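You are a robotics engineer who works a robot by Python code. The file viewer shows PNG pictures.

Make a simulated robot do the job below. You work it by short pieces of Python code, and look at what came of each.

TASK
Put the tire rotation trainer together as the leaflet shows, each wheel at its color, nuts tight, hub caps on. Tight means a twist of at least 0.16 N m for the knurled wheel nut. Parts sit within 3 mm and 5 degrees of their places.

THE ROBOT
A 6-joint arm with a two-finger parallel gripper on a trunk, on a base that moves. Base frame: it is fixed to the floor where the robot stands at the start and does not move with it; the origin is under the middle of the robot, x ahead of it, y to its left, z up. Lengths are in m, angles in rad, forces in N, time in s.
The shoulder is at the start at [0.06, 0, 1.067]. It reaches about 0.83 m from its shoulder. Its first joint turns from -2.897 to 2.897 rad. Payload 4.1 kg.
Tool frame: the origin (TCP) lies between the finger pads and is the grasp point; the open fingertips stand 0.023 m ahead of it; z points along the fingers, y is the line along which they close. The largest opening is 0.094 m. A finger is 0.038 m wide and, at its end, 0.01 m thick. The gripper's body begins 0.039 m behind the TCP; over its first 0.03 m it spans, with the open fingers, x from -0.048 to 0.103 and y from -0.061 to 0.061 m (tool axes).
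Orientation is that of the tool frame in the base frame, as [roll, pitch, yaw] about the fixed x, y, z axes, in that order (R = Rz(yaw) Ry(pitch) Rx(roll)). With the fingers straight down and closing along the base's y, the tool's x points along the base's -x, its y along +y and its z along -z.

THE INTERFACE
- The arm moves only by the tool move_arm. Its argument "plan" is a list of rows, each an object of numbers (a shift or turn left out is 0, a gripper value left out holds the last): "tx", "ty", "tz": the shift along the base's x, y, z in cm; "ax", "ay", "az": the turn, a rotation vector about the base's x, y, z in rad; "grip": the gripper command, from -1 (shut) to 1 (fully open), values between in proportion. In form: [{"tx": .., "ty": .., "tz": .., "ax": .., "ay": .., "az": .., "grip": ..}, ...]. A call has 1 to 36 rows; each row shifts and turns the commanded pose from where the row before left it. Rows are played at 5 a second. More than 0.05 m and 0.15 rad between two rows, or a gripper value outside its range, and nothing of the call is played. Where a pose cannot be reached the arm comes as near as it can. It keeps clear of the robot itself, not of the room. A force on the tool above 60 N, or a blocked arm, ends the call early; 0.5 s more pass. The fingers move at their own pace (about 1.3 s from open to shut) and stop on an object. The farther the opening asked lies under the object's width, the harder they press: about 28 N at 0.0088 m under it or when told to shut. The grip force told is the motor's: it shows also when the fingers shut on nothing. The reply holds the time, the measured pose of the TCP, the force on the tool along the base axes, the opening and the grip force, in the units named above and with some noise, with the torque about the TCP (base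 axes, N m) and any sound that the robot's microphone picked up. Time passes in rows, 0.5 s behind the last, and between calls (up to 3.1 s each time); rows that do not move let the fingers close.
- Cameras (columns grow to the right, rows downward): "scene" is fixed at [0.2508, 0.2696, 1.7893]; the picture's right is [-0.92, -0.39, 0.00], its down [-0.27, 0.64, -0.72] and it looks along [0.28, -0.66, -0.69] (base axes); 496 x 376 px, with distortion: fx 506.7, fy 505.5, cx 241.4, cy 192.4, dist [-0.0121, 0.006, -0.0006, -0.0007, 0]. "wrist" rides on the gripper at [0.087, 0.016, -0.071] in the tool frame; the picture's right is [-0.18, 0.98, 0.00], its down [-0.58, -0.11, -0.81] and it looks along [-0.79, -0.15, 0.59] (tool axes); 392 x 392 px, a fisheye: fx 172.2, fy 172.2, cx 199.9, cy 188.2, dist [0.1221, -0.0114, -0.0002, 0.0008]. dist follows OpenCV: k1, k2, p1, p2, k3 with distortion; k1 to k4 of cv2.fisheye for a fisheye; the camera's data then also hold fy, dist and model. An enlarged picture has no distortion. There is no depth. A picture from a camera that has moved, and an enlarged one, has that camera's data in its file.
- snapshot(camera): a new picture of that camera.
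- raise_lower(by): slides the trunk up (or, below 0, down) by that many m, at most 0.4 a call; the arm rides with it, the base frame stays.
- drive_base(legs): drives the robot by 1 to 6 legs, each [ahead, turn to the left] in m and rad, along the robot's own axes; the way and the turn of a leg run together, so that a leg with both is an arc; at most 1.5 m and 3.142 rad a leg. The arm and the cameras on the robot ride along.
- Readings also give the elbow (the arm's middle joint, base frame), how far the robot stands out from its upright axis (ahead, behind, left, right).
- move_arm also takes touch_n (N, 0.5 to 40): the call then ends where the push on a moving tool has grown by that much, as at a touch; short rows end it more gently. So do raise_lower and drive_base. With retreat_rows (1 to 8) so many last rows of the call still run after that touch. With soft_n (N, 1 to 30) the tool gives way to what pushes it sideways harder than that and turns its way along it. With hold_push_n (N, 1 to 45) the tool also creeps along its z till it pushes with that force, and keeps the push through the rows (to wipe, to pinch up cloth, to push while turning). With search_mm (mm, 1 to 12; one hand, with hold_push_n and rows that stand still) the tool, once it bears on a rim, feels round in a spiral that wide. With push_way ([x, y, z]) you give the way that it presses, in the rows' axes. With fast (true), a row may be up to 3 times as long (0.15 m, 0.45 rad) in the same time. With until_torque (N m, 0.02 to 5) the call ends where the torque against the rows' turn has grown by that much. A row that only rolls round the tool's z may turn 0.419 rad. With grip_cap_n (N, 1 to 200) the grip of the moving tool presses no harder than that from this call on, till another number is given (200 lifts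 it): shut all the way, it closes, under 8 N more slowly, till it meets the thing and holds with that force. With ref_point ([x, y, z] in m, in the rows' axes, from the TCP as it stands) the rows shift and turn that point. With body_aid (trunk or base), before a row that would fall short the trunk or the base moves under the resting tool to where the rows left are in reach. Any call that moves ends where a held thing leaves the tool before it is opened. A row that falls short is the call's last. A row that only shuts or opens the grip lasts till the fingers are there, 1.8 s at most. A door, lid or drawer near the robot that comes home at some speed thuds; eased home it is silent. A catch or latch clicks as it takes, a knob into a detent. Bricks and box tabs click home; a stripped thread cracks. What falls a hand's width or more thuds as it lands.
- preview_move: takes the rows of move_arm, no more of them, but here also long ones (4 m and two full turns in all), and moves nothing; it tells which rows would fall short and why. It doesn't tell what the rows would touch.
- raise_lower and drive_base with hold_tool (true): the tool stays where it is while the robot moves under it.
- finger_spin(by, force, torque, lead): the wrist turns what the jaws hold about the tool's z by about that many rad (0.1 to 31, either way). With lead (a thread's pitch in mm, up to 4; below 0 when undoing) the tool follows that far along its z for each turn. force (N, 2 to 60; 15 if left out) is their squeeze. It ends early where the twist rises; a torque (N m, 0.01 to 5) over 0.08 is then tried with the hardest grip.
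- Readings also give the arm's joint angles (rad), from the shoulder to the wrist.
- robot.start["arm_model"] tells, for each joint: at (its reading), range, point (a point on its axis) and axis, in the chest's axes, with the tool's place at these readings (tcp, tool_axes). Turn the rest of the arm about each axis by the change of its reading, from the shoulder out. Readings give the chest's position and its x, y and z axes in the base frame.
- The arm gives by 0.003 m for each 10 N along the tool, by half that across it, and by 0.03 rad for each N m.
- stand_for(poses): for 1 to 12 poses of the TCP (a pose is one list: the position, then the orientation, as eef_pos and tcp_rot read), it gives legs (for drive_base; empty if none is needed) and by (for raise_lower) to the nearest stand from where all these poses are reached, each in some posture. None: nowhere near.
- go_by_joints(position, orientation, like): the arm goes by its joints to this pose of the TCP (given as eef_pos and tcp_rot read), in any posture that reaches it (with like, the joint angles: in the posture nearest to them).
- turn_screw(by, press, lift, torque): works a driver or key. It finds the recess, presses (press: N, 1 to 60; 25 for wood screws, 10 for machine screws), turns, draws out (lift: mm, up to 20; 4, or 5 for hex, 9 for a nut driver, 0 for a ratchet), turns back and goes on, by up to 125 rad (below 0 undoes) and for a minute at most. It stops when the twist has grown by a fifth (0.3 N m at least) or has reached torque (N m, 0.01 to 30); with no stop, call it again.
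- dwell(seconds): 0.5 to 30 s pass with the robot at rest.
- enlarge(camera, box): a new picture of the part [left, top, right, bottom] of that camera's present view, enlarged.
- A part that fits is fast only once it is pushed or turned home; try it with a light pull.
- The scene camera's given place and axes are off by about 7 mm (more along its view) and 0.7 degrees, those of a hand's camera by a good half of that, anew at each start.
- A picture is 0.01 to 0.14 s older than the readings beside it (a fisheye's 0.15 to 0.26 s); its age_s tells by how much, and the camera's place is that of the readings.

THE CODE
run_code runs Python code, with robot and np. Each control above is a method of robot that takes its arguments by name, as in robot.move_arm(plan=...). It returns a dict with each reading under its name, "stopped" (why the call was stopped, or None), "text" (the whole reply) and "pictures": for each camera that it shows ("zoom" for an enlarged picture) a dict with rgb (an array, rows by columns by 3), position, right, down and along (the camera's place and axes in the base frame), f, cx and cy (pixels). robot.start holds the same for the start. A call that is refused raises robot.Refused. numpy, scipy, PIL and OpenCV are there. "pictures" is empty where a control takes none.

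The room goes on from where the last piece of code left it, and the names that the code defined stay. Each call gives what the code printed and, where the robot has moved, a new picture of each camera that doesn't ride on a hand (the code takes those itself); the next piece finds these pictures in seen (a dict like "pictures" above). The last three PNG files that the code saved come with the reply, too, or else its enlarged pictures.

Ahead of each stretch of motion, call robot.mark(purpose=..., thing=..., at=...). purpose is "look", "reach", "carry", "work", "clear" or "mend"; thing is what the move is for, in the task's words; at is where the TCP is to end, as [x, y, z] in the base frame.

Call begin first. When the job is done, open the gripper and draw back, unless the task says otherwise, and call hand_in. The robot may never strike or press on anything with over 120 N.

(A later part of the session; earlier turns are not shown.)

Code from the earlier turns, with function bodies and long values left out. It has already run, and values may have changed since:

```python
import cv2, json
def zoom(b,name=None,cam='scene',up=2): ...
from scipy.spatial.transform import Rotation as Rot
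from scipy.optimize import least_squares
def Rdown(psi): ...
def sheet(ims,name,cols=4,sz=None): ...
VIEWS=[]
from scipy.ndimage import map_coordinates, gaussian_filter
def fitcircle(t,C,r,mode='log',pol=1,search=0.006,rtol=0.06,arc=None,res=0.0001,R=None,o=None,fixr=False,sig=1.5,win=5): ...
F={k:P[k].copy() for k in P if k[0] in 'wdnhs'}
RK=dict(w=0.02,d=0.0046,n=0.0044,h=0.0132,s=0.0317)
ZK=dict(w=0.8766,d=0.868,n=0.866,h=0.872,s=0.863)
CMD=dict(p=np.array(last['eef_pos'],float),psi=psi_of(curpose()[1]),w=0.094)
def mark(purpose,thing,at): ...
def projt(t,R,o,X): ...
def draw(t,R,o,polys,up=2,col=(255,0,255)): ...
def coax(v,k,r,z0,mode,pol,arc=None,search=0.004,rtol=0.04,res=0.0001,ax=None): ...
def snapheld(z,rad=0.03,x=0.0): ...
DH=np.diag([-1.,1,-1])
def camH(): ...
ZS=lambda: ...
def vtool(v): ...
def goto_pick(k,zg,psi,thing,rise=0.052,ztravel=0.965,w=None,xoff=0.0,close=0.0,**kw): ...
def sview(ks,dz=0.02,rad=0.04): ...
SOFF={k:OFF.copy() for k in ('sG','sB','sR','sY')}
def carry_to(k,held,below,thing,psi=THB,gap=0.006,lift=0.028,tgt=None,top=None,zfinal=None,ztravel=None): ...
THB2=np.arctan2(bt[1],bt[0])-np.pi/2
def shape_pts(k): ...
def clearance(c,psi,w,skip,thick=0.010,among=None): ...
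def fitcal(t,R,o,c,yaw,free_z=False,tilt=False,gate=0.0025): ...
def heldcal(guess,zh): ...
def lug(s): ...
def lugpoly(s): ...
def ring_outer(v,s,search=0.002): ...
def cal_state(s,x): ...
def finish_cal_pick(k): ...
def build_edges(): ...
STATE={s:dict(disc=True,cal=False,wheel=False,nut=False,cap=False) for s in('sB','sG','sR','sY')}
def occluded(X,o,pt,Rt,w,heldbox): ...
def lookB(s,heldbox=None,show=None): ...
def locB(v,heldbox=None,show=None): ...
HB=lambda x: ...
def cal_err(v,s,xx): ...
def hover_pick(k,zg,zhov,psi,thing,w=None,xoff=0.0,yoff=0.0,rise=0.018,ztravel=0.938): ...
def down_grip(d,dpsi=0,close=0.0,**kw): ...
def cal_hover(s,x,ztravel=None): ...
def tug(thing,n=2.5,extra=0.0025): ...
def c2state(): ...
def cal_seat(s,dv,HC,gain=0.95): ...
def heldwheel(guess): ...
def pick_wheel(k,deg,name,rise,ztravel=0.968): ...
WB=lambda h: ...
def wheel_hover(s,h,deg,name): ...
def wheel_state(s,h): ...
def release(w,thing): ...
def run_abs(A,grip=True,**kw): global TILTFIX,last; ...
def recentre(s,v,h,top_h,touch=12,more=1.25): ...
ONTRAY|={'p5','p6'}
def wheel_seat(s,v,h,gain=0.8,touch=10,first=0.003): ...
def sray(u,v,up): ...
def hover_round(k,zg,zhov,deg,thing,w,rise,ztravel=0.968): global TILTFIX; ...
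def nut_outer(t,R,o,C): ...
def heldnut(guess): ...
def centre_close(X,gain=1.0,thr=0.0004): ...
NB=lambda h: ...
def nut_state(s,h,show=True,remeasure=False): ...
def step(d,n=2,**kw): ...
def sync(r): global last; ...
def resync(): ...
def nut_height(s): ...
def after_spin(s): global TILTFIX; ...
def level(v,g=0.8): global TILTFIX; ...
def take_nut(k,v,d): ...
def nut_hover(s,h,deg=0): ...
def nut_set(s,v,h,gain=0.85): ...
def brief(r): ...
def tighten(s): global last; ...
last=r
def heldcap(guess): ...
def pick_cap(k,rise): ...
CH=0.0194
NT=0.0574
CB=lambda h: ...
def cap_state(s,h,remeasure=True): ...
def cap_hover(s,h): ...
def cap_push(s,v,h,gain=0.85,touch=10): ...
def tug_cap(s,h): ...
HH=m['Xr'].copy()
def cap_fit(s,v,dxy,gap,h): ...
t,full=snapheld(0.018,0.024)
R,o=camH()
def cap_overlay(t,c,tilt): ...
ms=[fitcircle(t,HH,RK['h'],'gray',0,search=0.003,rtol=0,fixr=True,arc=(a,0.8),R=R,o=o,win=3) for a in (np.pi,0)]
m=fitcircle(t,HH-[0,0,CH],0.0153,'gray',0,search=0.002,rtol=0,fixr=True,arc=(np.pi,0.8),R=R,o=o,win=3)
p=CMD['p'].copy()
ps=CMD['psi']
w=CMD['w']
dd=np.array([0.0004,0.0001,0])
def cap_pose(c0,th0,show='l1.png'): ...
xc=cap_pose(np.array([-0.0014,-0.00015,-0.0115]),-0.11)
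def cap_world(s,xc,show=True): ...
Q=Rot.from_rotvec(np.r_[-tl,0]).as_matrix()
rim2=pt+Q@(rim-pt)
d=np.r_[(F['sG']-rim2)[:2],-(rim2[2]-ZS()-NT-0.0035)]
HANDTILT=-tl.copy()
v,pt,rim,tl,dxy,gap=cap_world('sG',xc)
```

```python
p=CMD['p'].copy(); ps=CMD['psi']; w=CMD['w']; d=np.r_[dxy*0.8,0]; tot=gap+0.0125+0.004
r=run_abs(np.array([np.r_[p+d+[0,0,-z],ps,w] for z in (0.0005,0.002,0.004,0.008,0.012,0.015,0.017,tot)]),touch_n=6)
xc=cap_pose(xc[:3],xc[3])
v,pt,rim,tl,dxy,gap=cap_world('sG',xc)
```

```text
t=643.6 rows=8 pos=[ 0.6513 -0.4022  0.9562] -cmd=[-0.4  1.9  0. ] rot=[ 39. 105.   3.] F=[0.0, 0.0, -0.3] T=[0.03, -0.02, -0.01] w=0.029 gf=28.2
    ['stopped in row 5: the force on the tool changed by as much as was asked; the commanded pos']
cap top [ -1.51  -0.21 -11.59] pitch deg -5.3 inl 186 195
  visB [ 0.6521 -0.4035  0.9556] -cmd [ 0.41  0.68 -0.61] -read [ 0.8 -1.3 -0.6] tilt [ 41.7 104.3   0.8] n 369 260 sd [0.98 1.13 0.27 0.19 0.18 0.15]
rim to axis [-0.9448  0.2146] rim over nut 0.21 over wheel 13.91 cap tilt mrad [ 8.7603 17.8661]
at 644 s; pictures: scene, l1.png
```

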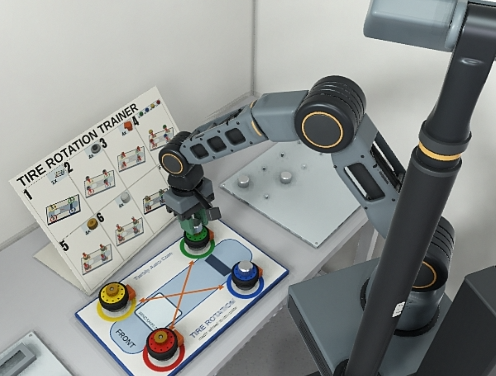

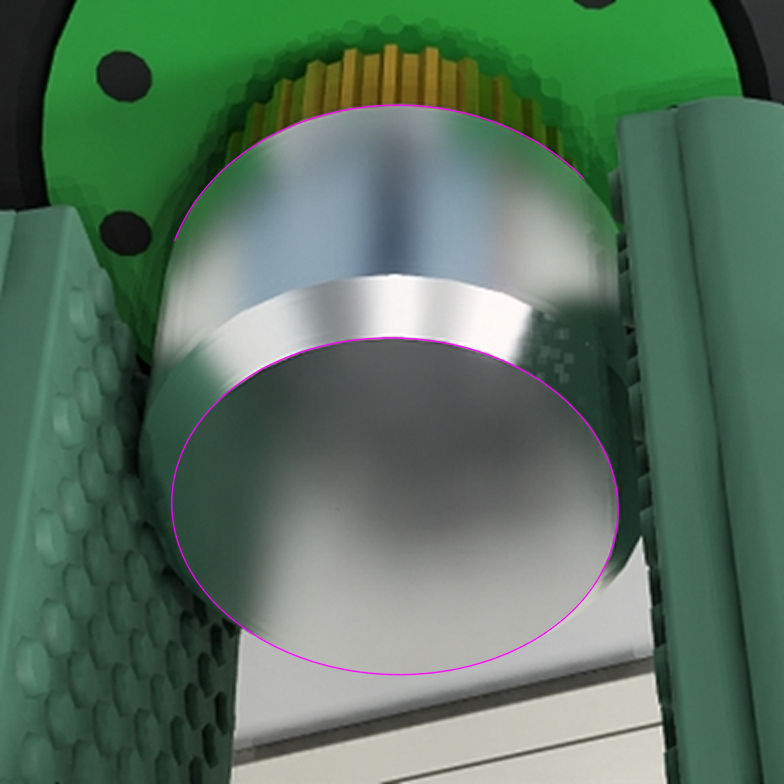

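```python
Q=Rot.from_rotvec(np.r_[-tl*0.8,0]).as_matrix(); rim2=pt+Q@(rim-pt); d=np.r_[(F['sG']-rim2)[:2]*0.85,0.0001]; print(d*1e3)
HANDTILT+=-tl*0.8; TILTFIX=-tl*0.8
p=CMD['p'].copy()
run_abs(np.array([np.r_[p+d,CMD['psi'],CMD['w']],np.r_[p+d,CMD['psi'],CMD['w']]]))
xc=cap_pose(xc[:3],xc[3])
v,pt,rim,tl,dxy,gap=cap_world('sG',xc)
```

```text
[-1.177   0.3657  0.1   ]
t=644.0 rows=2 pos=[ 0.6508 -0.4014  0.9563] -cmd=[0.3 2.4 0. ] rot=[32. 92.  3.] F=[0.1, -1.5, 1.4] T=[-0.02, 0.01, -0.02] w=0.029 gf=28.2
cap top [ -1.51  -0.21 -11.59] pitch deg -5.3 inl 174 187
  visB [ 0.6512 -0.4024  0.9558] -cmd [ 0.67  1.38 -0.49] -read [ 0.4 -1.  -0.5] tilt [33.7 92.7  1.1] n 324 239 sd [1.   1.18 0.28 0.19 0.18 0.17]
rim to axis [-0.3858 -0.6083] rim over nut 0.39 over wheel 14.09 cap tilt mrad [0.8192 6.3203]
at 644 s; pictures: scene, l1.png
```

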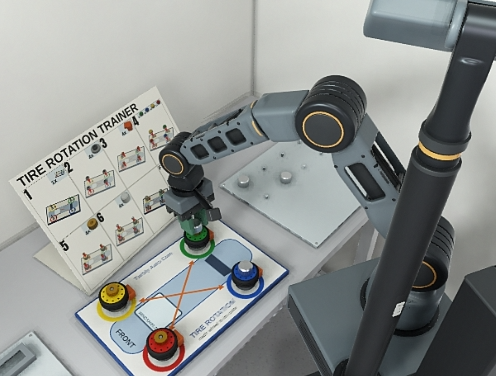

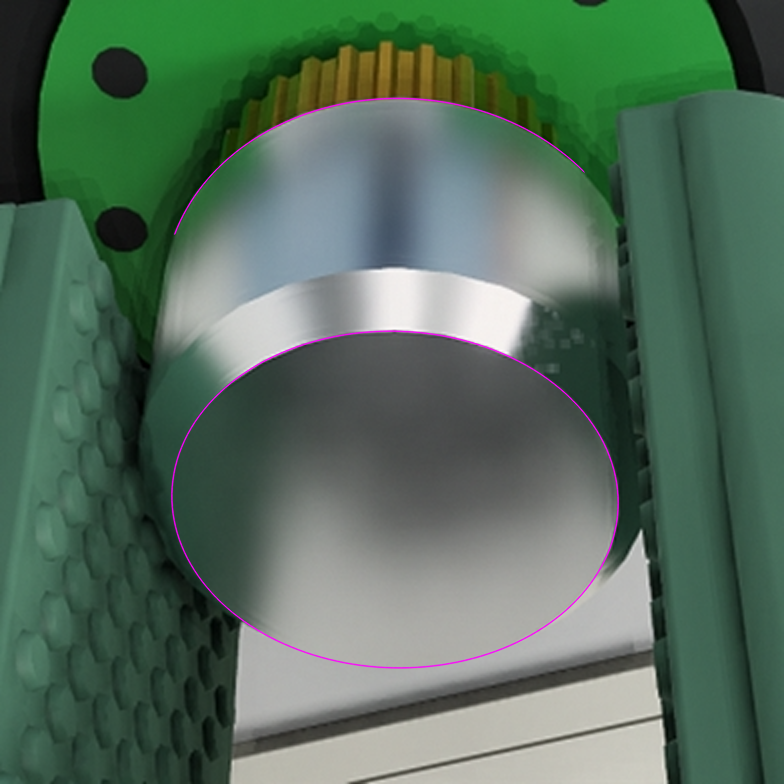

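```python
p=CMD['p'].copy(); ps=CMD['psi']; w=CMD['w']; d=np.r_[dxy*0.85,0]
r=run_abs(np.array([np.r_[p+d+[0,0,-z],ps,w] for z in (0.0,0.0004,0.0008,0.0014,0.002,0.003,0.006,0.010,0.013,0.015,0.017)]),touch_n=4.5)
xc=cap_pose(xc[:3],xc[3])
v,pt,rim,tl,dxy,gap=cap_world('sG',xc)
```

```text
t=646.7 rows=11 pos=[ 0.6493 -0.4034  0.9429] -cmd=[-0.9  0.9  0. ] rot=[37. 88.  2.] F=[-1.3, 0.1, -0.4] T=[0.01, -0.02, -0.01] w=0.029 gf=28.5
    ['stopped in row 11: the force on the tool changed by as much as was asked; the commanded po']
cap top [ -1.51  -0.2  -11.6 ] pitch deg -5.33 inl 189 196
  visB [ 0.6505 -0.4034  0.9435] -cmd [0.35 0.89 0.56] -read [ 1.2 -0.   0.6] tilt [37.8 89.8  0.2] n 359 244 sd [1.   1.14 0.31 0.17 0.17 0.15]
rim to axis [0.1626 0.2789] rim over nut -11.96 over wheel 1.74 cap tilt mrad [4.6422 2.8308]
at 647 s; pictures: scene, l1.png
```

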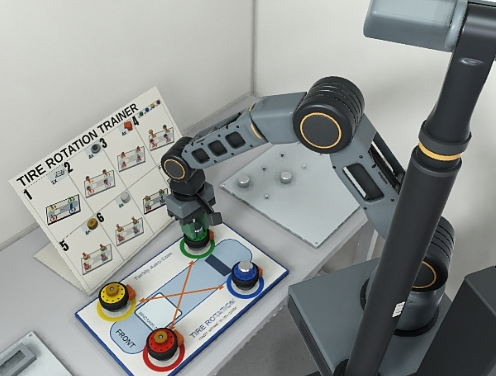

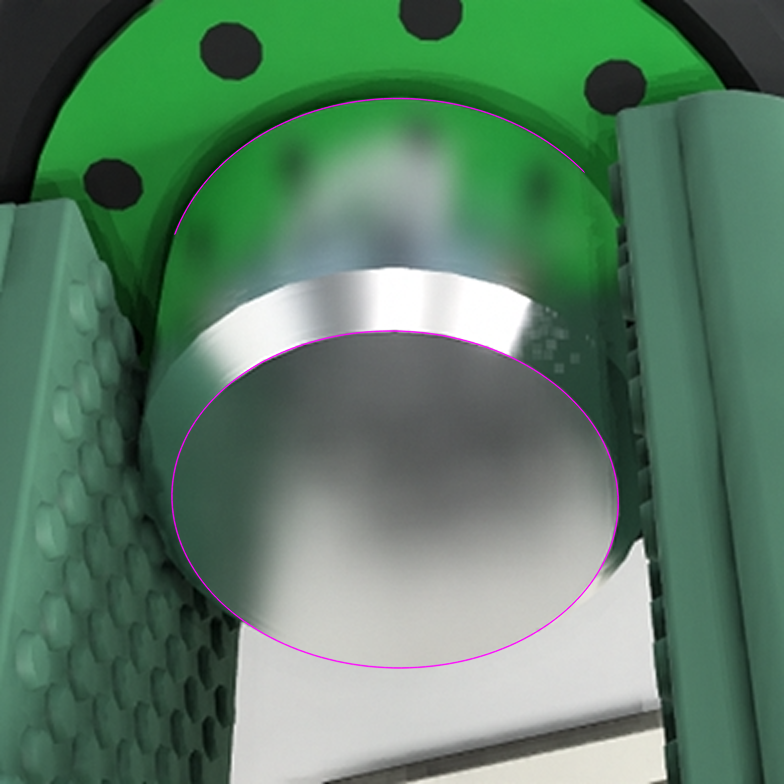

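```python
mark('work','hub cap',np.array(last['eef_pos'])-[0,0,0.0006])
p=CMD['p'].copy(); ps=CMD['psi']; w=CMD['w']
r=run_abs(np.array([np.r_[p+[0,0,-z],ps,w] for z in (0.002,0.0045,0.007)]),touch_n=10)
xc=cap_pose(xc[:3],xc[3]); v,pt,rim,tl,dxy,gap=cap_world('sG',xc)
def tug_cap2(s,xc):
    mark('work','hub cap',last['eef_pos']); p=CMD['p'].copy()
    r=run_abs(np.array([[*(p+[0,0,0.00015*(i+1)]),CMD['psi'],CMD['w']] for i in range(5)]),touch_n=1.2)
    cap_world(s,xc); ok='pop' not in r['text']; print('holds',ok); return ok
if 'snap' in r['text'] and r['ft_force'][2]<2.5: STATE['sG']['cap']=tug_cap2('sG',xc)
```

```text
t=648.0 rows=3 pos=[ 0.6506 -0.4033  0.9423] -cmd=[0.4 1.  0. ] rot=[39. 89.  2.] F=[1.0, 0.8, -0.5] T=[0.09, -0.12, 0.06] w=0.029 gf=27.7
    ['heard: snap', 'stopped in row 3: the force on the tool changed by as much as was asked; the commanded pos']
cap top [ -1.44  -0.22 -11.68] pitch deg -5.69 inl 186 196
  visB [ 0.6511 -0.4033  0.9422] -cmd [ 0.86  1.   -0.06] -read [ 0.5  0.  -0.1] tilt [38.8 91.1  1.2] n 366 240 sd [0.99 1.15 0.32 0.17 0.17 0.15]
rim to axis [-0.4684  0.2174] rim over nut -13.27 over wheel 0.43 cap tilt mrad [ 3.4162 -1.7376]
t=648.8 rows=5 pos=[ 0.6505 -0.4033  0.9424] -cmd=[0.3 1.  0. ] rot=[39. 91.  2.] F=[-1.4, 0.7, 0.3] T=[0.2, -0.1, 0.04] w=0.029 gf=28.2
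    ['stopped in row 1: the force on the tool changed by as much as was asked; the commanded pos']
  visB [ 0.6511 -0.4033  0.9423] -cmd [ 0.85  1.01 -0.11] -read [ 0.6  0.  -0.1] tilt [41.  91.2  1.7] n 355 243 sd [0.99 1.14 0.32 0.17 0.17 0.15]
rim to axis [-0.4548  0.1387] rim over nut -13.22 over wheel 0.48 cap tilt mrad [ 5.7099 -1.6121]
holds True
at 649 s; pictures: scene, l1.png
```

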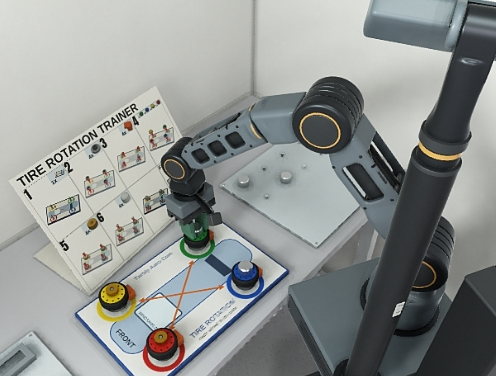

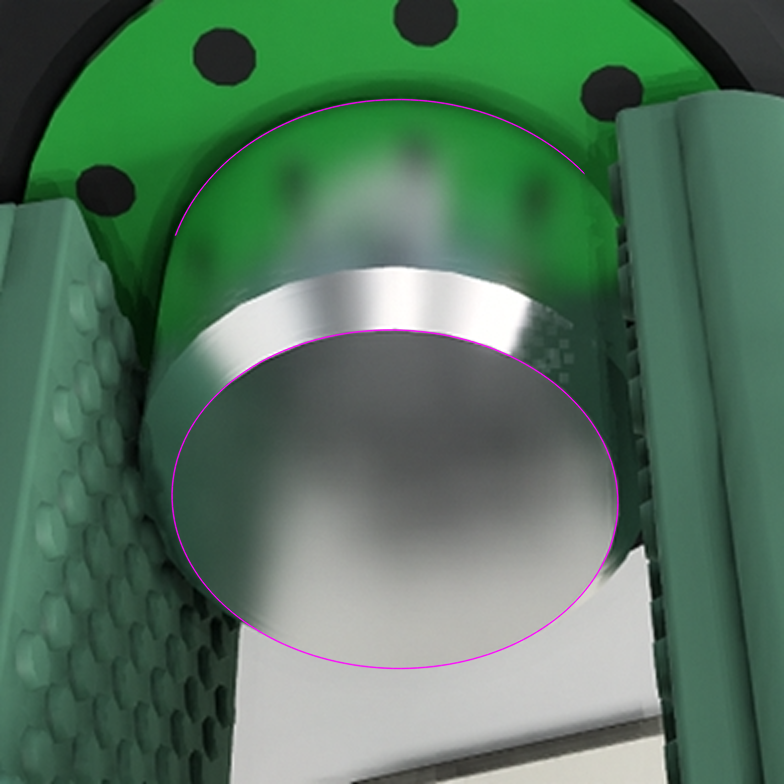

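```python
pt,Rt=vtool(VIEWS[-1]); tl=Rot.from_matrix(Rt@Rdown(CMD['psi']).T).as_rotvec()[:2]
r=release(0.047,'hub cap'); assert 'pop' not in r['text']
TILTFIX=-np.array([0.0385,0.090]); OFF=np.array([0.0005,0.001,0.0003])
print(clearance(F['h2'],THB2,0.047,'h2',thick=0.011),clearance(F['h1'],THB2,0.047,'h1',thick=0.011))
def pick_cap(k,rise):
    goto_pick(k,ZK['h']+0.008,THB2,'hub cap',rise=rise,ztravel=0.975); ONTRAY.discard(k)
    zh=ZK['h']-last['eef_pos'][2]; print('z by reading',zh)
    m,t=heldcap(np.array([0,0,zh])); assert 0.028<last['grip_width']<0.034
    return cap_pose(m['Xr'],0.0,show='l2.png')
xc=pick_cap('h2',0.024)
sv=sview(['sB','sG'],dz=0.05,rad=0.036)
for s_ in sv['tiles']:
    try: z=coax(sv,s_,RK['h'],ZS()+0.064,'gray',0,search=0.002,rtol=0.01); print(s_,'cap top over board',round((z[0]-ZS())*1e3,2),z[1:])
    except Exception as e: print(s_,e)
sheet(list(sv['tiles'].values()),'l3.png',cols=2)
def cap_hover2(s,xc):
    below=-xc[2]+CH; rimH=xc[:3]-Rot.from_rotvec([0,xc[3],0]).as_matrix()[:,2]*CH
    carry_to(s,rimH,below,'hub cap',psi=THB2,top=ZS()+NT,zfinal=ZS()+0.0447+below,gap=0.006,ztravel=ZS()+0.064+0.02+below)
    xc=cap_pose(xc[:3],xc[3]); return (xc,)+cap_world(s,xc)
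SOFF['sR']=np.array([0.0003,0.0005,0.0005])
xc,v,pt,rim,tl,dxy,gap=cap_hover2('sR',xc)
```

```text
t=649.5 grip pos=[0.6507, -0.4031, 0.9423] F=[0.0, 0.7, 0.3] T=[-0.04, 0.01, 0.01] w=0.0471 gf=0.0 stop=None []
[(33.0, 'p2'), (48.4, 'p3'), (49.6, 'p5')] [(43.0, 'p5'), (60.8, 'h2'), (60.9, 'p3')]
t=653.5 rows=14 pos=[ 0.5382 -0.7067  0.8842] -cmd=[ 1.2  1.6 -0.2] rot=[-2.  3.  4.] F=[-0.8, 0.2, 0.4] T=[0.0, 0.0, 0.0] w=0.0289 gf=28.3
z by reading -0.007471427258650909
cap X [-1.   -0.26 -7.47] r 13.09 by radius [-1.8  -0.11 -6.75] inl 0.85
cap top [-1.46 -0.15 -7.04] pitch deg -0.46 inl 214 219
sB cap top over board 63.31 (np.float64(12.93), array([-0.29, -0.12]), 0.5583333333333333)
sG cap top over board 63.41 (np.float64(12.95), array([-0.08, -0.05]), 0.5916666666666667)
t=657.7 rows=19 pos=[ 0.586  -0.1289  0.9556] -cmd=[ 0.6  3.6 -1. ] rot=[-2.  3.  4.] F=[-0.2, 0.5, -1.3] T=[-0.03, 0.0, -0.02] w=0.0289 gf=28.2
cap top [-1.48 -0.12 -6.95] pitch deg -0.37 inl 188 200
  visB [ 0.5859 -0.1299  0.9572] -cmd [0.5  2.58 0.62] -read [-0.1 -1.   1.6] tilt [-4.6  4.9  2.4] n 530 444 sd [0.59 0.74 0.21 0.13 0.1  0.14]
rim to axis [-0.0393 -1.9922] rim over nut 6.21 over wheel 19.91 cap tilt mrad [-6.93   -1.2121]
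at 658 s; pictures: scene, l2.png, l3.png, l1.png
```

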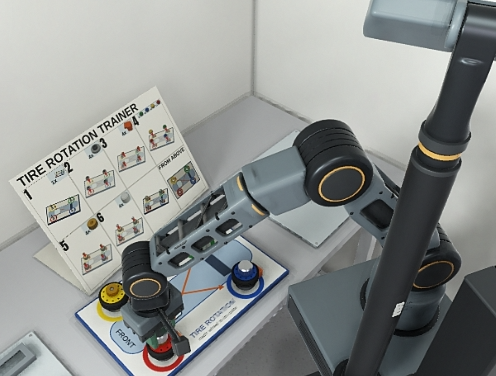

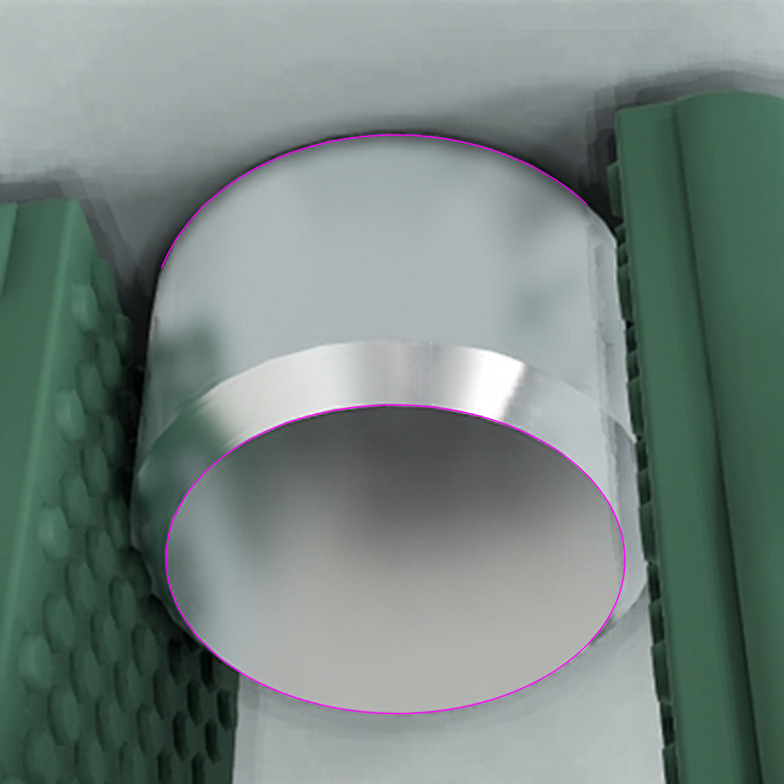

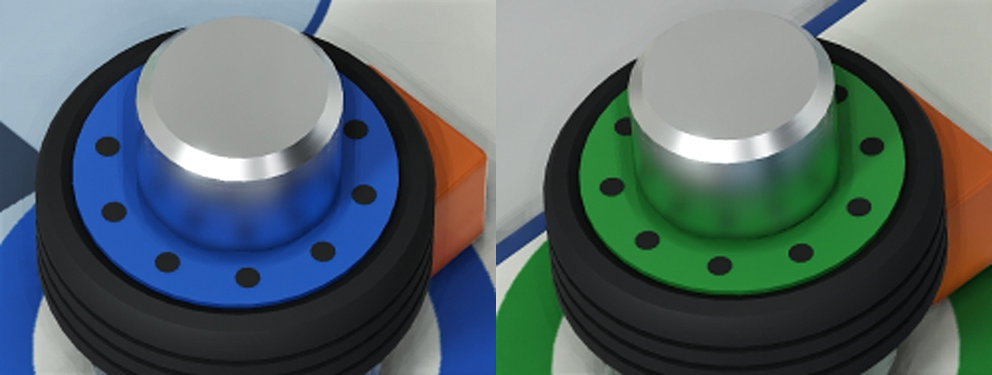

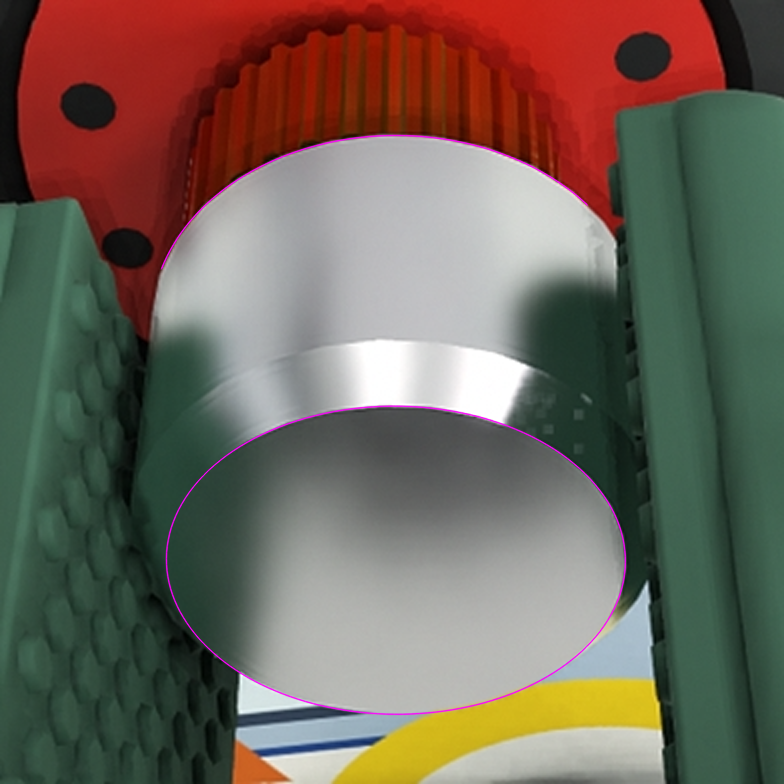

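```python
mark('carry','hub cap',np.array(last['eef_pos'])+[dxy[0],dxy[1],-(gap+0.0130)])
r=step([*(dxy*0.7),-(gap-0.002)],2)
v,pt,rim,tl,dxy,gap=cap_world('sR',xc)
```

```text
t=658.3 rows=2 pos=[ 0.5863 -0.1316  0.9527] -cmd=[0.9 2.3 0.3] rot=[-1.  2.  4.] F=[0.0, 0.0, -0.8] T=[-0.03, -0.02, -0.04] w=0.0289 gf=28.3
  visB [ 0.5869 -0.1308  0.9539] -cmd [1.47 3.1  1.51] -read [0.6 0.8 1.2] tilt [-2.3  2.6  2.6] n 562 457 sd [0.58 0.73 0.21 0.13 0.1  0.14]
rim to axis [-1.0407 -1.1774] rim over nut 2.89 over wheel 16.59 cap tilt mrad [-4.6408 -3.4711]
at 658 s; pictures: scene, 1174_zoom.png, 1175_zoom.png, 1176_zoom.png
```

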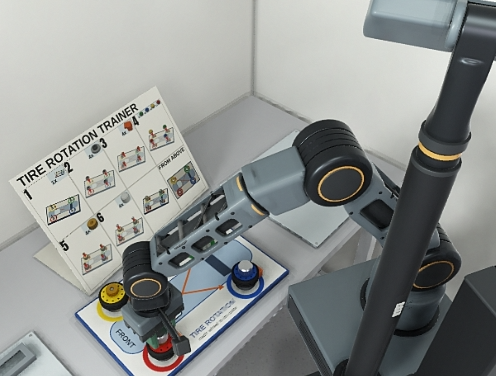

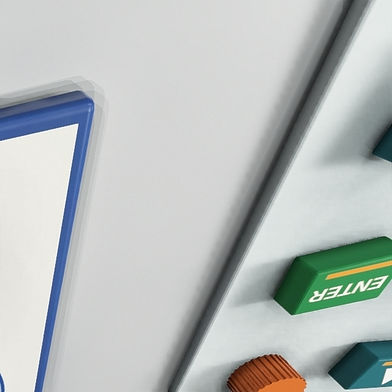

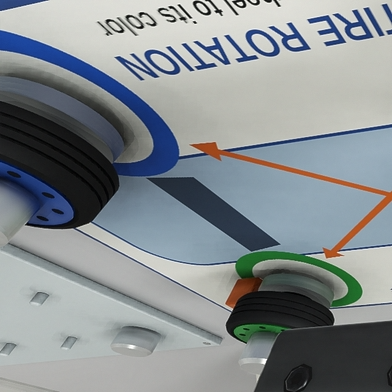

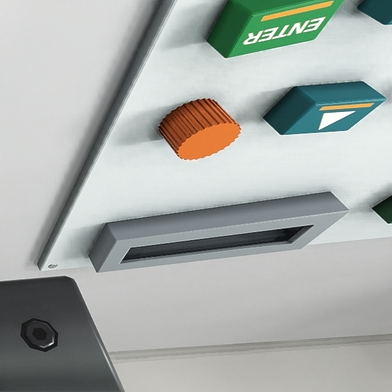

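```python
r=step([*(dxy*0.8),-(gap-0.0012)],2,touch_n=4.5)
v,pt,rim,tl,dxy,gap=cap_world('sR',xc)
```

```text
t=659.0 rows=2 pos=[ 0.5844 -0.1323  0.9507] -cmd=[-0.1  2.5  0. ] rot=[-1.  2.  3.] F=[0.9, -0.6, 0.3] T=[0.01, -0.02, -0.02] w=0.0289 gf=27.6
  visB [ 0.5858 -0.1325  0.9512] -cmd [1.21 2.36 0.56] -read [ 1.4 -0.2  0.5] tilt [-2.4  1.7  2.5] n 590 465 sd [0.56 0.72 0.21 0.12 0.09 0.13]
rim to axis [0.031 0.507] rim over nut 0.24 over wheel 13.94 cap tilt mrad [-4.6725 -4.4155]
at 659 s; pictures: scene, 1185_zoom.png, 1186_zoom.png, 1187_zoom.png
```

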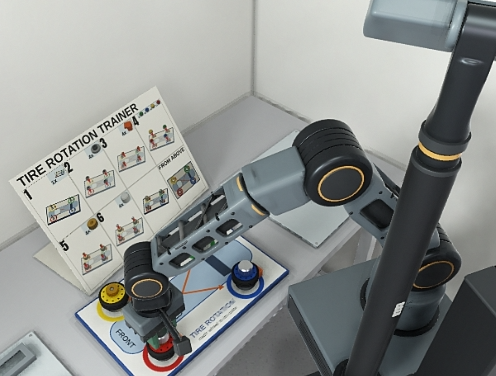

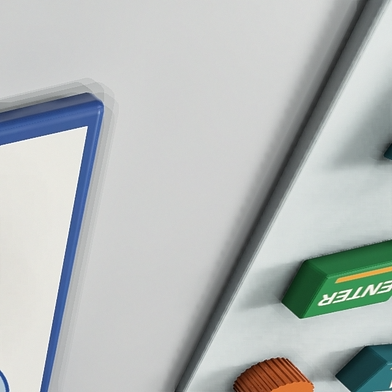

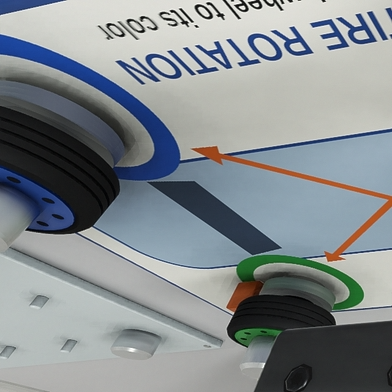

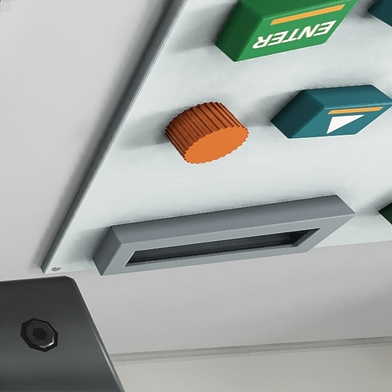

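```python
p=CMD['p'].copy(); p[:2]+=dxy*0.6
r=run_abs(np.array([[*(p-[0,0,d]),CMD['psi'],CMD['w']] for d in (0.0008,0.002,0.004,0.007,0.010,0.0122)]),touch_n=4.5)
v,pt,rim,tl,dxy,gap=cap_world('sR',xc)
```

```text
t=660.6 rows=6 pos=[ 0.5852 -0.1326  0.9453] -cmd=[0.6 1.9 0. ] rot=[2. 0. 3.] F=[1.7, 2.1, -0.5] T=[0.04, -0.02, -0.02] w=0.0289 gf=27.8
    ['stopped in row 6: the force on the tool changed by as much as was asked; the commanded pos']
  visB [ 0.5855 -0.1326  0.9456] -cmd [0.97 1.91 0.27] -read [ 0.3 -0.   0.3] tilt [2.1 0.3 1.9] n 546 460 sd [0.57 0.71 0.21 0.12 0.09 0.13]
rim to axis [0.2149 0.5293] rim over nut -5.41 over wheel 8.29 cap tilt mrad [-0.2017 -5.7512]
at 661 s; pictures: scene, 1196_zoom.png, 1197_zoom.png, 1198_zoom.png
```

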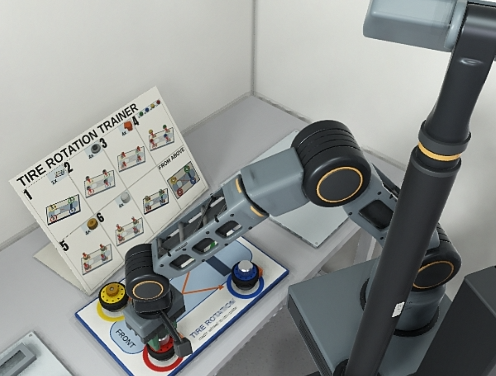

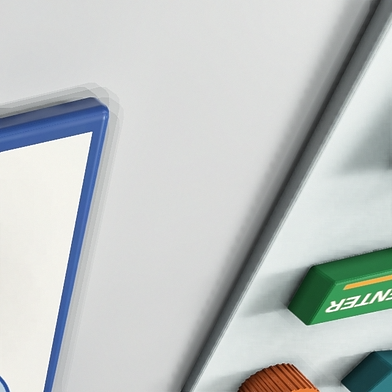

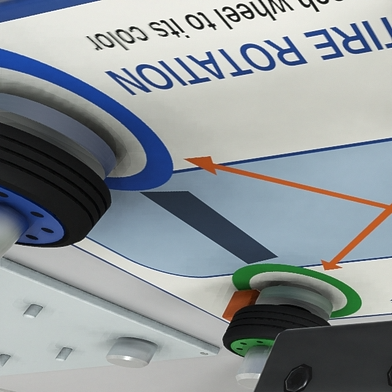

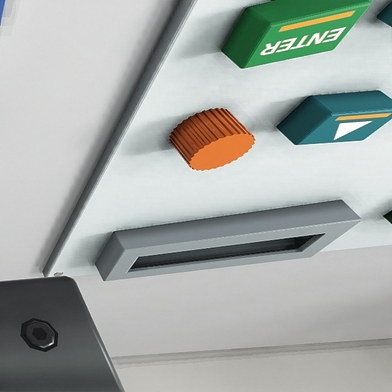

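```python
print(last['text'][:600])
xc2=cap_pose(xc[:3],xc[3])
```

```text
time_s: 660.6
eef_pos: [0.5852, -0.1326, 0.9453]
tcp_rot: [3.14, -0.001, 2.78]
ft_force: [1.7, 2.1, -0.5]
wrist_torque: [0.04, -0.02, -0.02]
grip_width: 0.0289
grasp_force: 27.8
joint angles: [-1.4, 0.578, 0.0, 1.681, 0.003, 0.881, 0.955]
elbow: [0.349, -0.2909, 1.3067]
joints allow a turn about the tool's z of: [1.92, -3.84]
trunk travel left (down, up): [-0.497, 0.093]
robot x, y, heading: [0.1422, -0.3609, -0.801]
stands out: [0.256, 0.256, 0.533, 0.268]
chest position: [0.1421, -0.36, 1.0661]
chest axes: [[0.6935, -0.7205, 0.0], [0.7205, 0.6935, -0.0005], [0.0003, 0.0004, 1.0]]
stopped in 
cap top [-1.37 -0.16 -7.1 ] pitch deg -0.37 inl 202 212
at 661 s; pictures: l1.png
```

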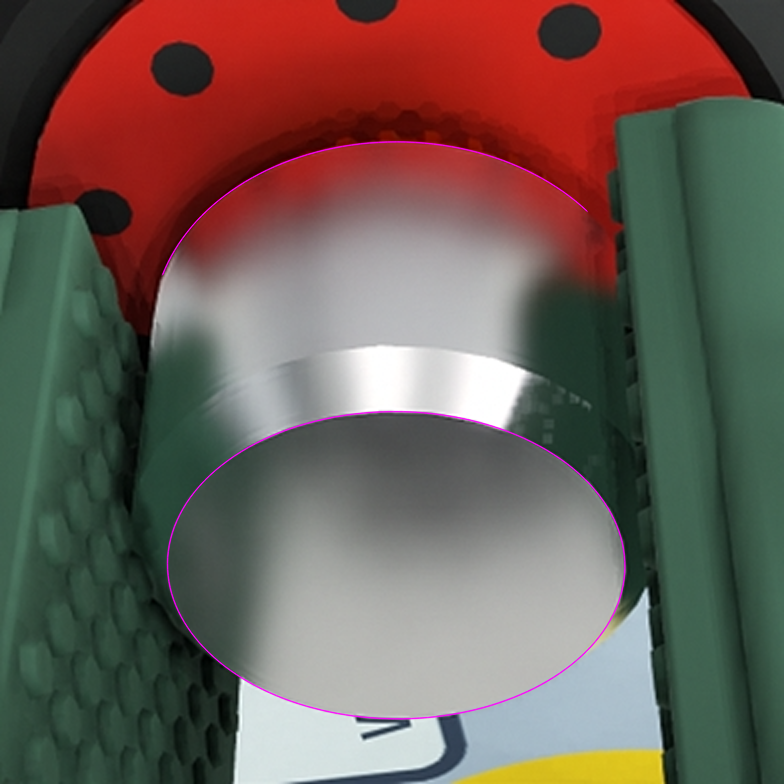

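```python
xc=xc2
p=CMD['p'].copy(); p[:2]+=[0.0003,0.00045]
r=run_abs(np.array([[*(p-[0,0,d]),CMD['psi'],CMD['w']] for d in (0.001,0.003,0.005,0.0065,0.008)]),touch_n=5)
v,pt,rim,tl,dxy,gap=cap_world('sR',xc)
```

```text
t=662.5 rows=5 pos=[ 0.5862 -0.1312  0.9393] -cmd=[1.3 2.9 0. ] rot=[-0.  1.  3.] F=[-0.3, -1.8, 0.7] T=[-0.04, 0.01, -0.02] w=0.0289 gf=28.5
    ['stopped in row 5: the force on the tool changed by as much as was asked; the commanded pos']
  visB [ 0.5857 -0.1317  0.9393] -cmd [ 0.84  2.32 -0.05] -read [-0.5 -0.5 -0. ] tilt [0.6 1.4 2.1] n 533 453 sd [0.55 0.7  0.21 0.11 0.08 0.13]
rim to axis [-0.0099 -0.2205] rim over nut -11.88 over wheel 1.82 cap tilt mrad [-1.6542 -4.5654]
at 662 s; pictures: scene, 1209_zoom.png, 1210_zoom.png, 1211_zoom.png
```

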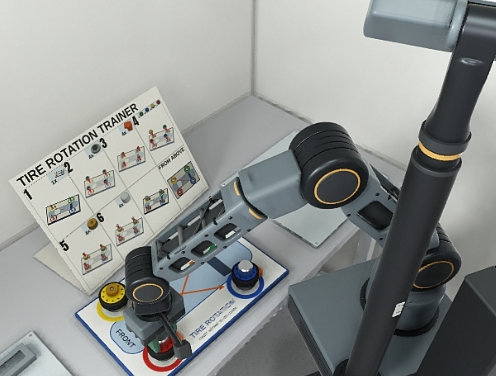

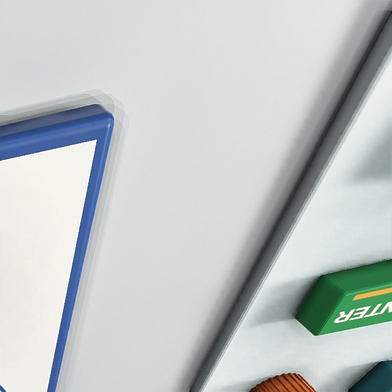

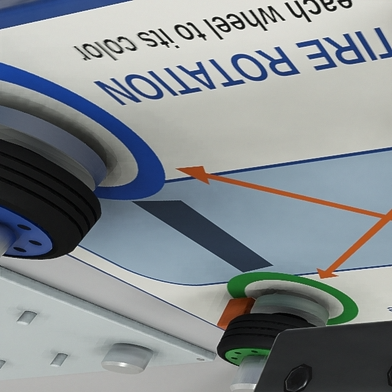

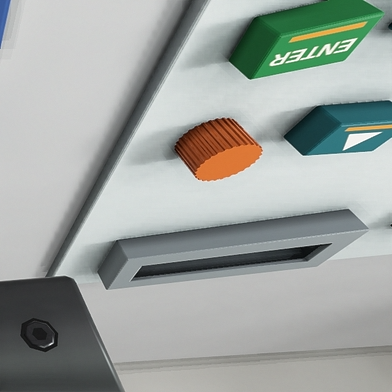

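```python
mark('work','hub cap',np.array(last['eef_pos'])-[0,0,0.0015])
p=CMD['p'].copy()
r=run_abs(np.array([[*(p-[0,0,d]),CMD['psi'],CMD['w']] for d in (0.002,0.0045,0.007)]),touch_n=10)
print([l for l in r['text'].split('\n') if 'heard' in l])
v,pt,rim,tl,dxy,gap=cap_world('sR',xc)
```

```text
t=663.8 rows=3 pos=[ 0.5855 -0.1321  0.9384] -cmd=[0.6 2.  0. ] rot=[1. 3. 5.] F=[0.8, -1.5, 0.4] T=[-0.04, 0.1, 0.02] w=0.0289 gf=27.7
    ['heard: snap', 'stopped in row 3: the force on the tool changed by as much as was asked; the commanded pos']
['heard: snap']
  visB [ 0.586  -0.132   0.9381] -cmd [ 1.13  2.03 -0.33] -read [ 0.5  0.1 -0.3] tilt [0.3 2.2 2.4] n 539 463 sd [0.55 0.69 0.21 0.11 0.08 0.13]
rim to axis [-0.2771  0.0817] rim over nut -13.05 over wheel 0.65 cap tilt mrad [-1.9801 -3.8445]
at 664 s; pictures: scene, 1220_zoom.png, 1221_zoom.png, 1222_zoom.png
```

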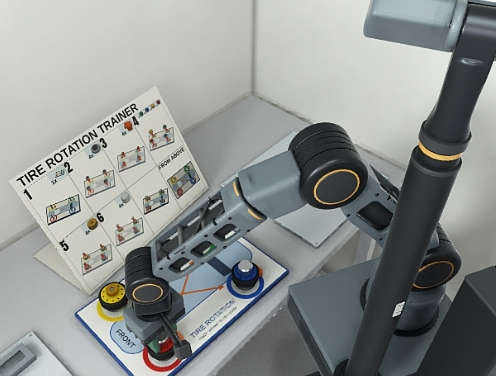

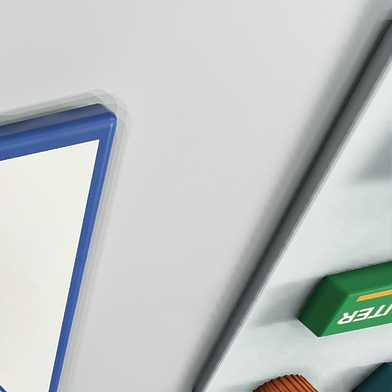

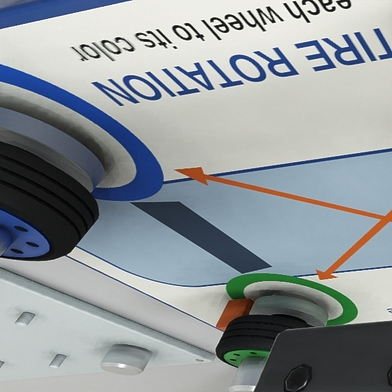

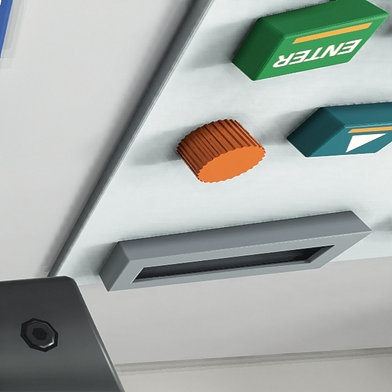

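```python
STATE['sR']['cap']=tug_cap2('sR',xc)
print([l for l in last['text'].split('\n') if 'heard' in l]); print(STATE)
```

```text
t=664.8 rows=5 pos=[ 0.5855 -0.1321  0.9384] -cmd=[0.6 2.  0. ] rot=[1. 3. 6.] F=[-0.2, -1.8, 0.5] T=[-0.05, 0.07, 0.02] w=0.0289 gf=27.8
    ['stopped in row 2: the force on the tool changed by as much as was asked; the commanded pos']
  visB [ 0.586  -0.132   0.9381] -cmd [ 1.13  2.06 -0.3 ] -read [ 0.5  0.1 -0.3] tilt [-1.1  3.   2.6] n 555 474 sd [0.55 0.7  0.22 0.11 0.08 0.13]
rim to axis [-0.2583  0.0935] rim over nut -13.03 over wheel 0.67 cap tilt mrad [-3.344  -2.9725]
holds True
[]
{'sB': {'disc': True, 'cal': True, 'wheel': True, 'nut': True, 'cap': True}, 'sG': {'disc': True, 'cal': True, 'wheel': True, 'nut': True, 'cap': True}, 'sR': {'disc': True, 'cal': True, 'wheel': True, 'nut': True, 'cap': True}, 'sY': {'disc': True, 'cal': True, 'wheel': True, 'nut': True, 'cap': False}}
at 665 s; pictures: scene, 1231_zoom.png, 1232_zoom.png, 1233_zoom.png
```

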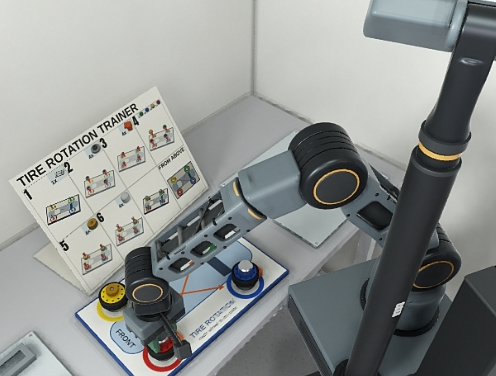

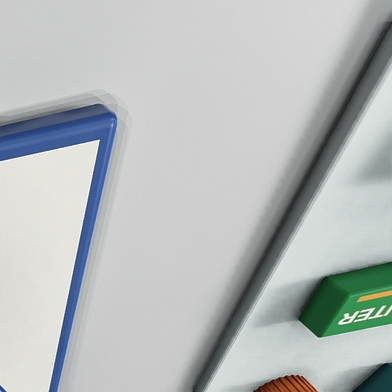

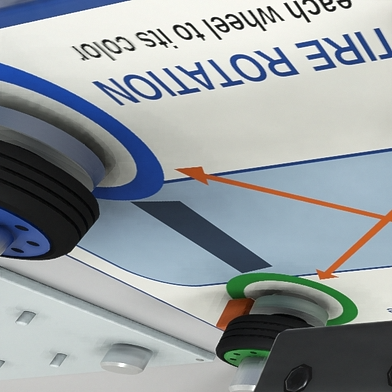

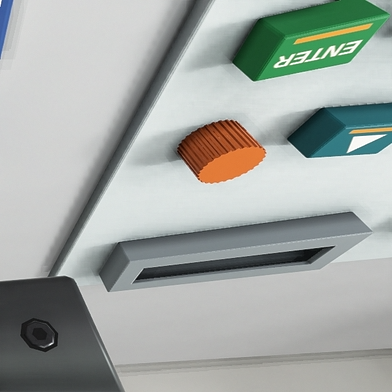

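```python
OFF=np.array([0.0009,0.0012,0.0003])
release(0.047,'hub cap')
xc=pick_cap('h1',0.024)
```

```text
t=665.5 grip pos=[0.5856, -0.132, 0.9383] F=[-0.4, 0.0, -0.1] T=[0.03, 0.02, 0.02] w=0.0467 gf=0.1 stop=None []
t=670.6 rows=19 pos=[ 0.6353 -0.6454  0.8834] -cmd=[ 0.2  3.7 -1. ] rot=[1. 3. 6.] F=[0.4, 0.4, 0.1] T=[0.02, 0.04, -0.02] w=0.0289 gf=28.1
z by reading -0.006671427258650886
cap X [ 0.31 -0.08 -6.67] r 12.88 by radius [ 0.89 -0.19 -7.19] inl 0.7666666666666667
cap top [ 0.99 -0.15 -7.17] pitch deg -0.31 inl 196 209
at 671 s; pictures: scene, l2.png
```

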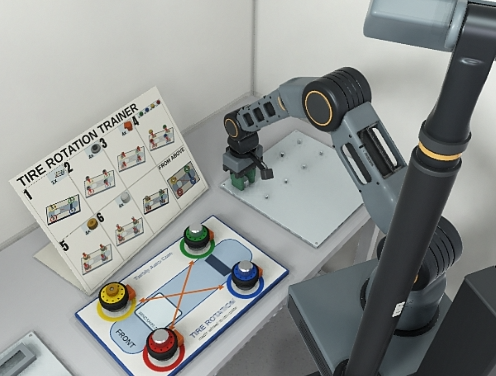

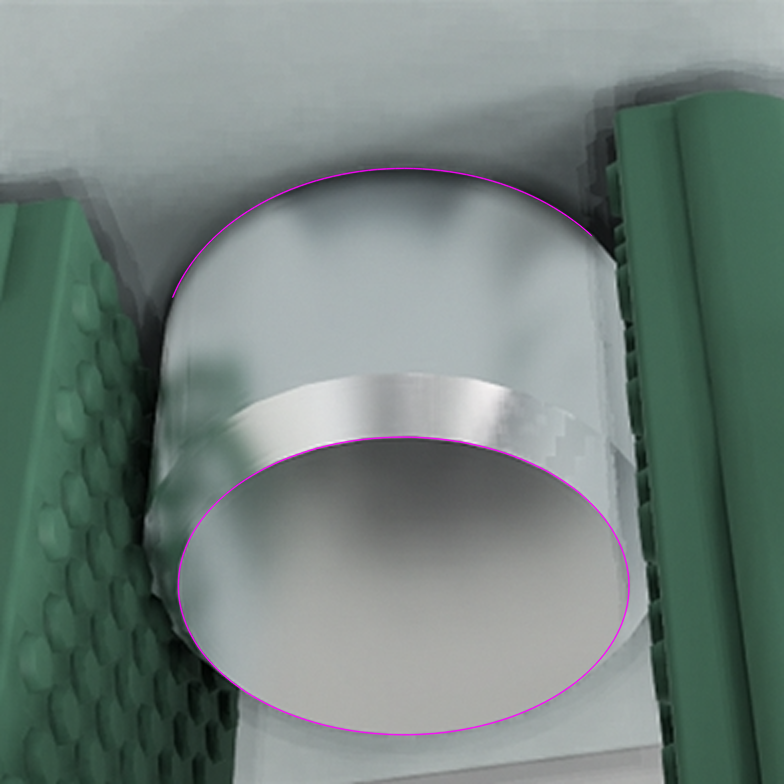

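```python
SOFF['sY']=np.array([0.0006,0.0018,0.0])
xc,v,pt,rim,tl,dxy,gap=cap_hover2('sY',xc)
```

```text
t=674.3 rows=16 pos=[ 0.7286 -0.189   0.9565] -cmd=[-0.  -0.3 -0.7] rot=[1. 3. 6.] F=[-1.1, -0.2, 0.2] T=[-0.01, -0.01, -0.02] w=0.0289 gf=28.2
cap top [ 0.99 -0.14 -7.14] pitch deg -0.25 inl 197 207
  visB [ 0.7295 -0.189   0.9562] -cmd [ 0.87 -0.37 -1.04] -read [ 0.9 -0.  -0.3] tilt [-2.2  4.6  2.5] n 707 492 sd [0.53 0.8  0.2  0.14 0.09 0.13]
rim to axis [-0.1285  2.2152] rim over nut 4.99 over wheel 18.69 cap tilt mrad [-3.7544  0.4714]
at 674 s; pictures: scene, l1.png
```

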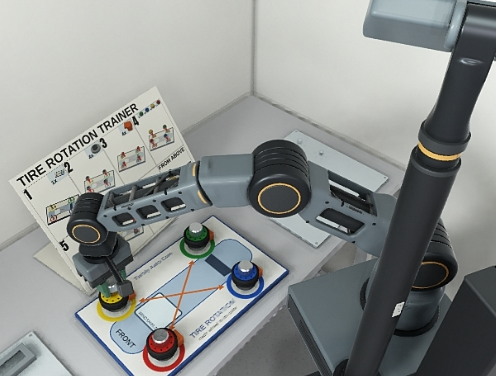

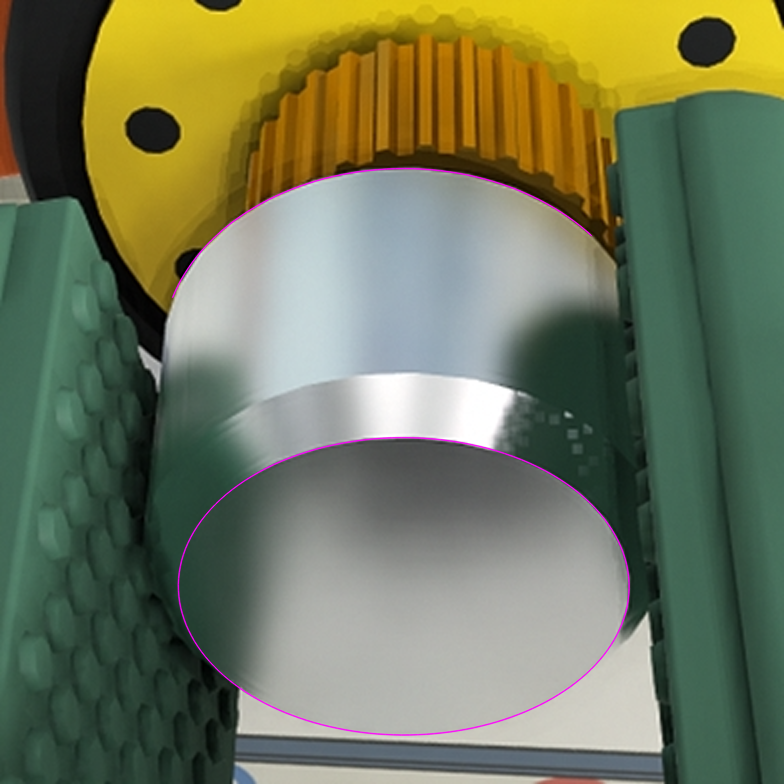

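```python
r=step([*(dxy*0.75),-(gap-0.0022)],2)
v,pt,rim,tl,dxy,gap=cap_world('sY',xc)
t=zoom if False else None
xc_=cap_pose(xc[:3],xc[3])
```

```text
t=675.1 rows=2 pos=[ 0.7307 -0.1862  0.9538] -cmd=[ 2.2  0.8 -0.6] rot=[1. 3. 6.] F=[-0.4, -0.1, -0.9] T=[-0.01, 0.02, -0.01] w=0.0289 gf=27.8
  visB [ 0.7293 -0.1865  0.9542] -cmd [ 0.8   0.45 -0.21] -read [-1.4 -0.3  0.4] tilt [-0.6  5.5  2.6] n 674 511 sd [0.52 0.8  0.2  0.14 0.08 0.12]
rim to axis [ 0.0642 -0.3075] rim over nut 3.02 over wheel 16.72 cap tilt mrad [-2.1875  1.3544]
cap top [ 1.07 -0.18 -7.26] pitch deg -0.22 inl 196 210
at 675 s; pictures: scene, l1.png
```

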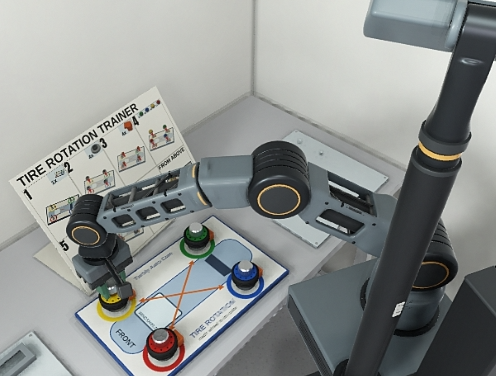

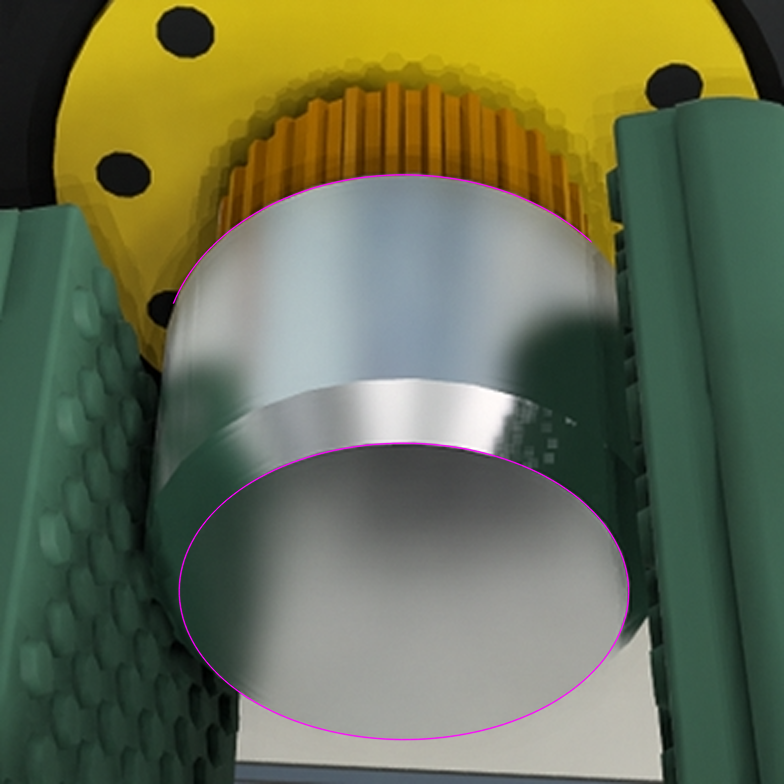

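```python
p=CMD['p'].copy()
r=run_abs(np.array([[*(p-[0,0,d]),CMD['psi'],CMD['w']] for d in (0.002,0.0032,0.0044,0.006,0.009,0.012,0.0145,0.016)]),touch_n=4.5)
v,pt,rim,tl,dxy,gap=cap_world('sY',xc)
xc_=cap_pose(xc[:3],xc[3])
```

```text
t=676.5 rows=8 pos=[ 0.7296 -0.185   0.9536] -cmd=[1.1 2.  0. ] rot=[1. 3. 6.] F=[0.3, 0.2, 0.8] T=[-0.03, 0.0, -0.03] w=0.0289 gf=28.3
    ['stopped in row 5: the force on the tool changed by as much as was asked; the commanded pos']
  visB [ 0.7299 -0.186   0.952 ] -cmd [ 1.35  1.   -1.57] -read [ 0.3 -1.  -1.6] tilt [-1.4  4.3  2.6] n 684 514 sd [0.5  0.8  0.2  0.13 0.08 0.12]
rim to axis [-0.527  -0.8395] rim over nut 0.86 over wheel 14.56 cap tilt mrad [-3.021   0.1597]
cap top [ 1.1  -0.19 -7.29] pitch deg -0.23 inl 196 209
at 677 s; pictures: scene, l1.png
```

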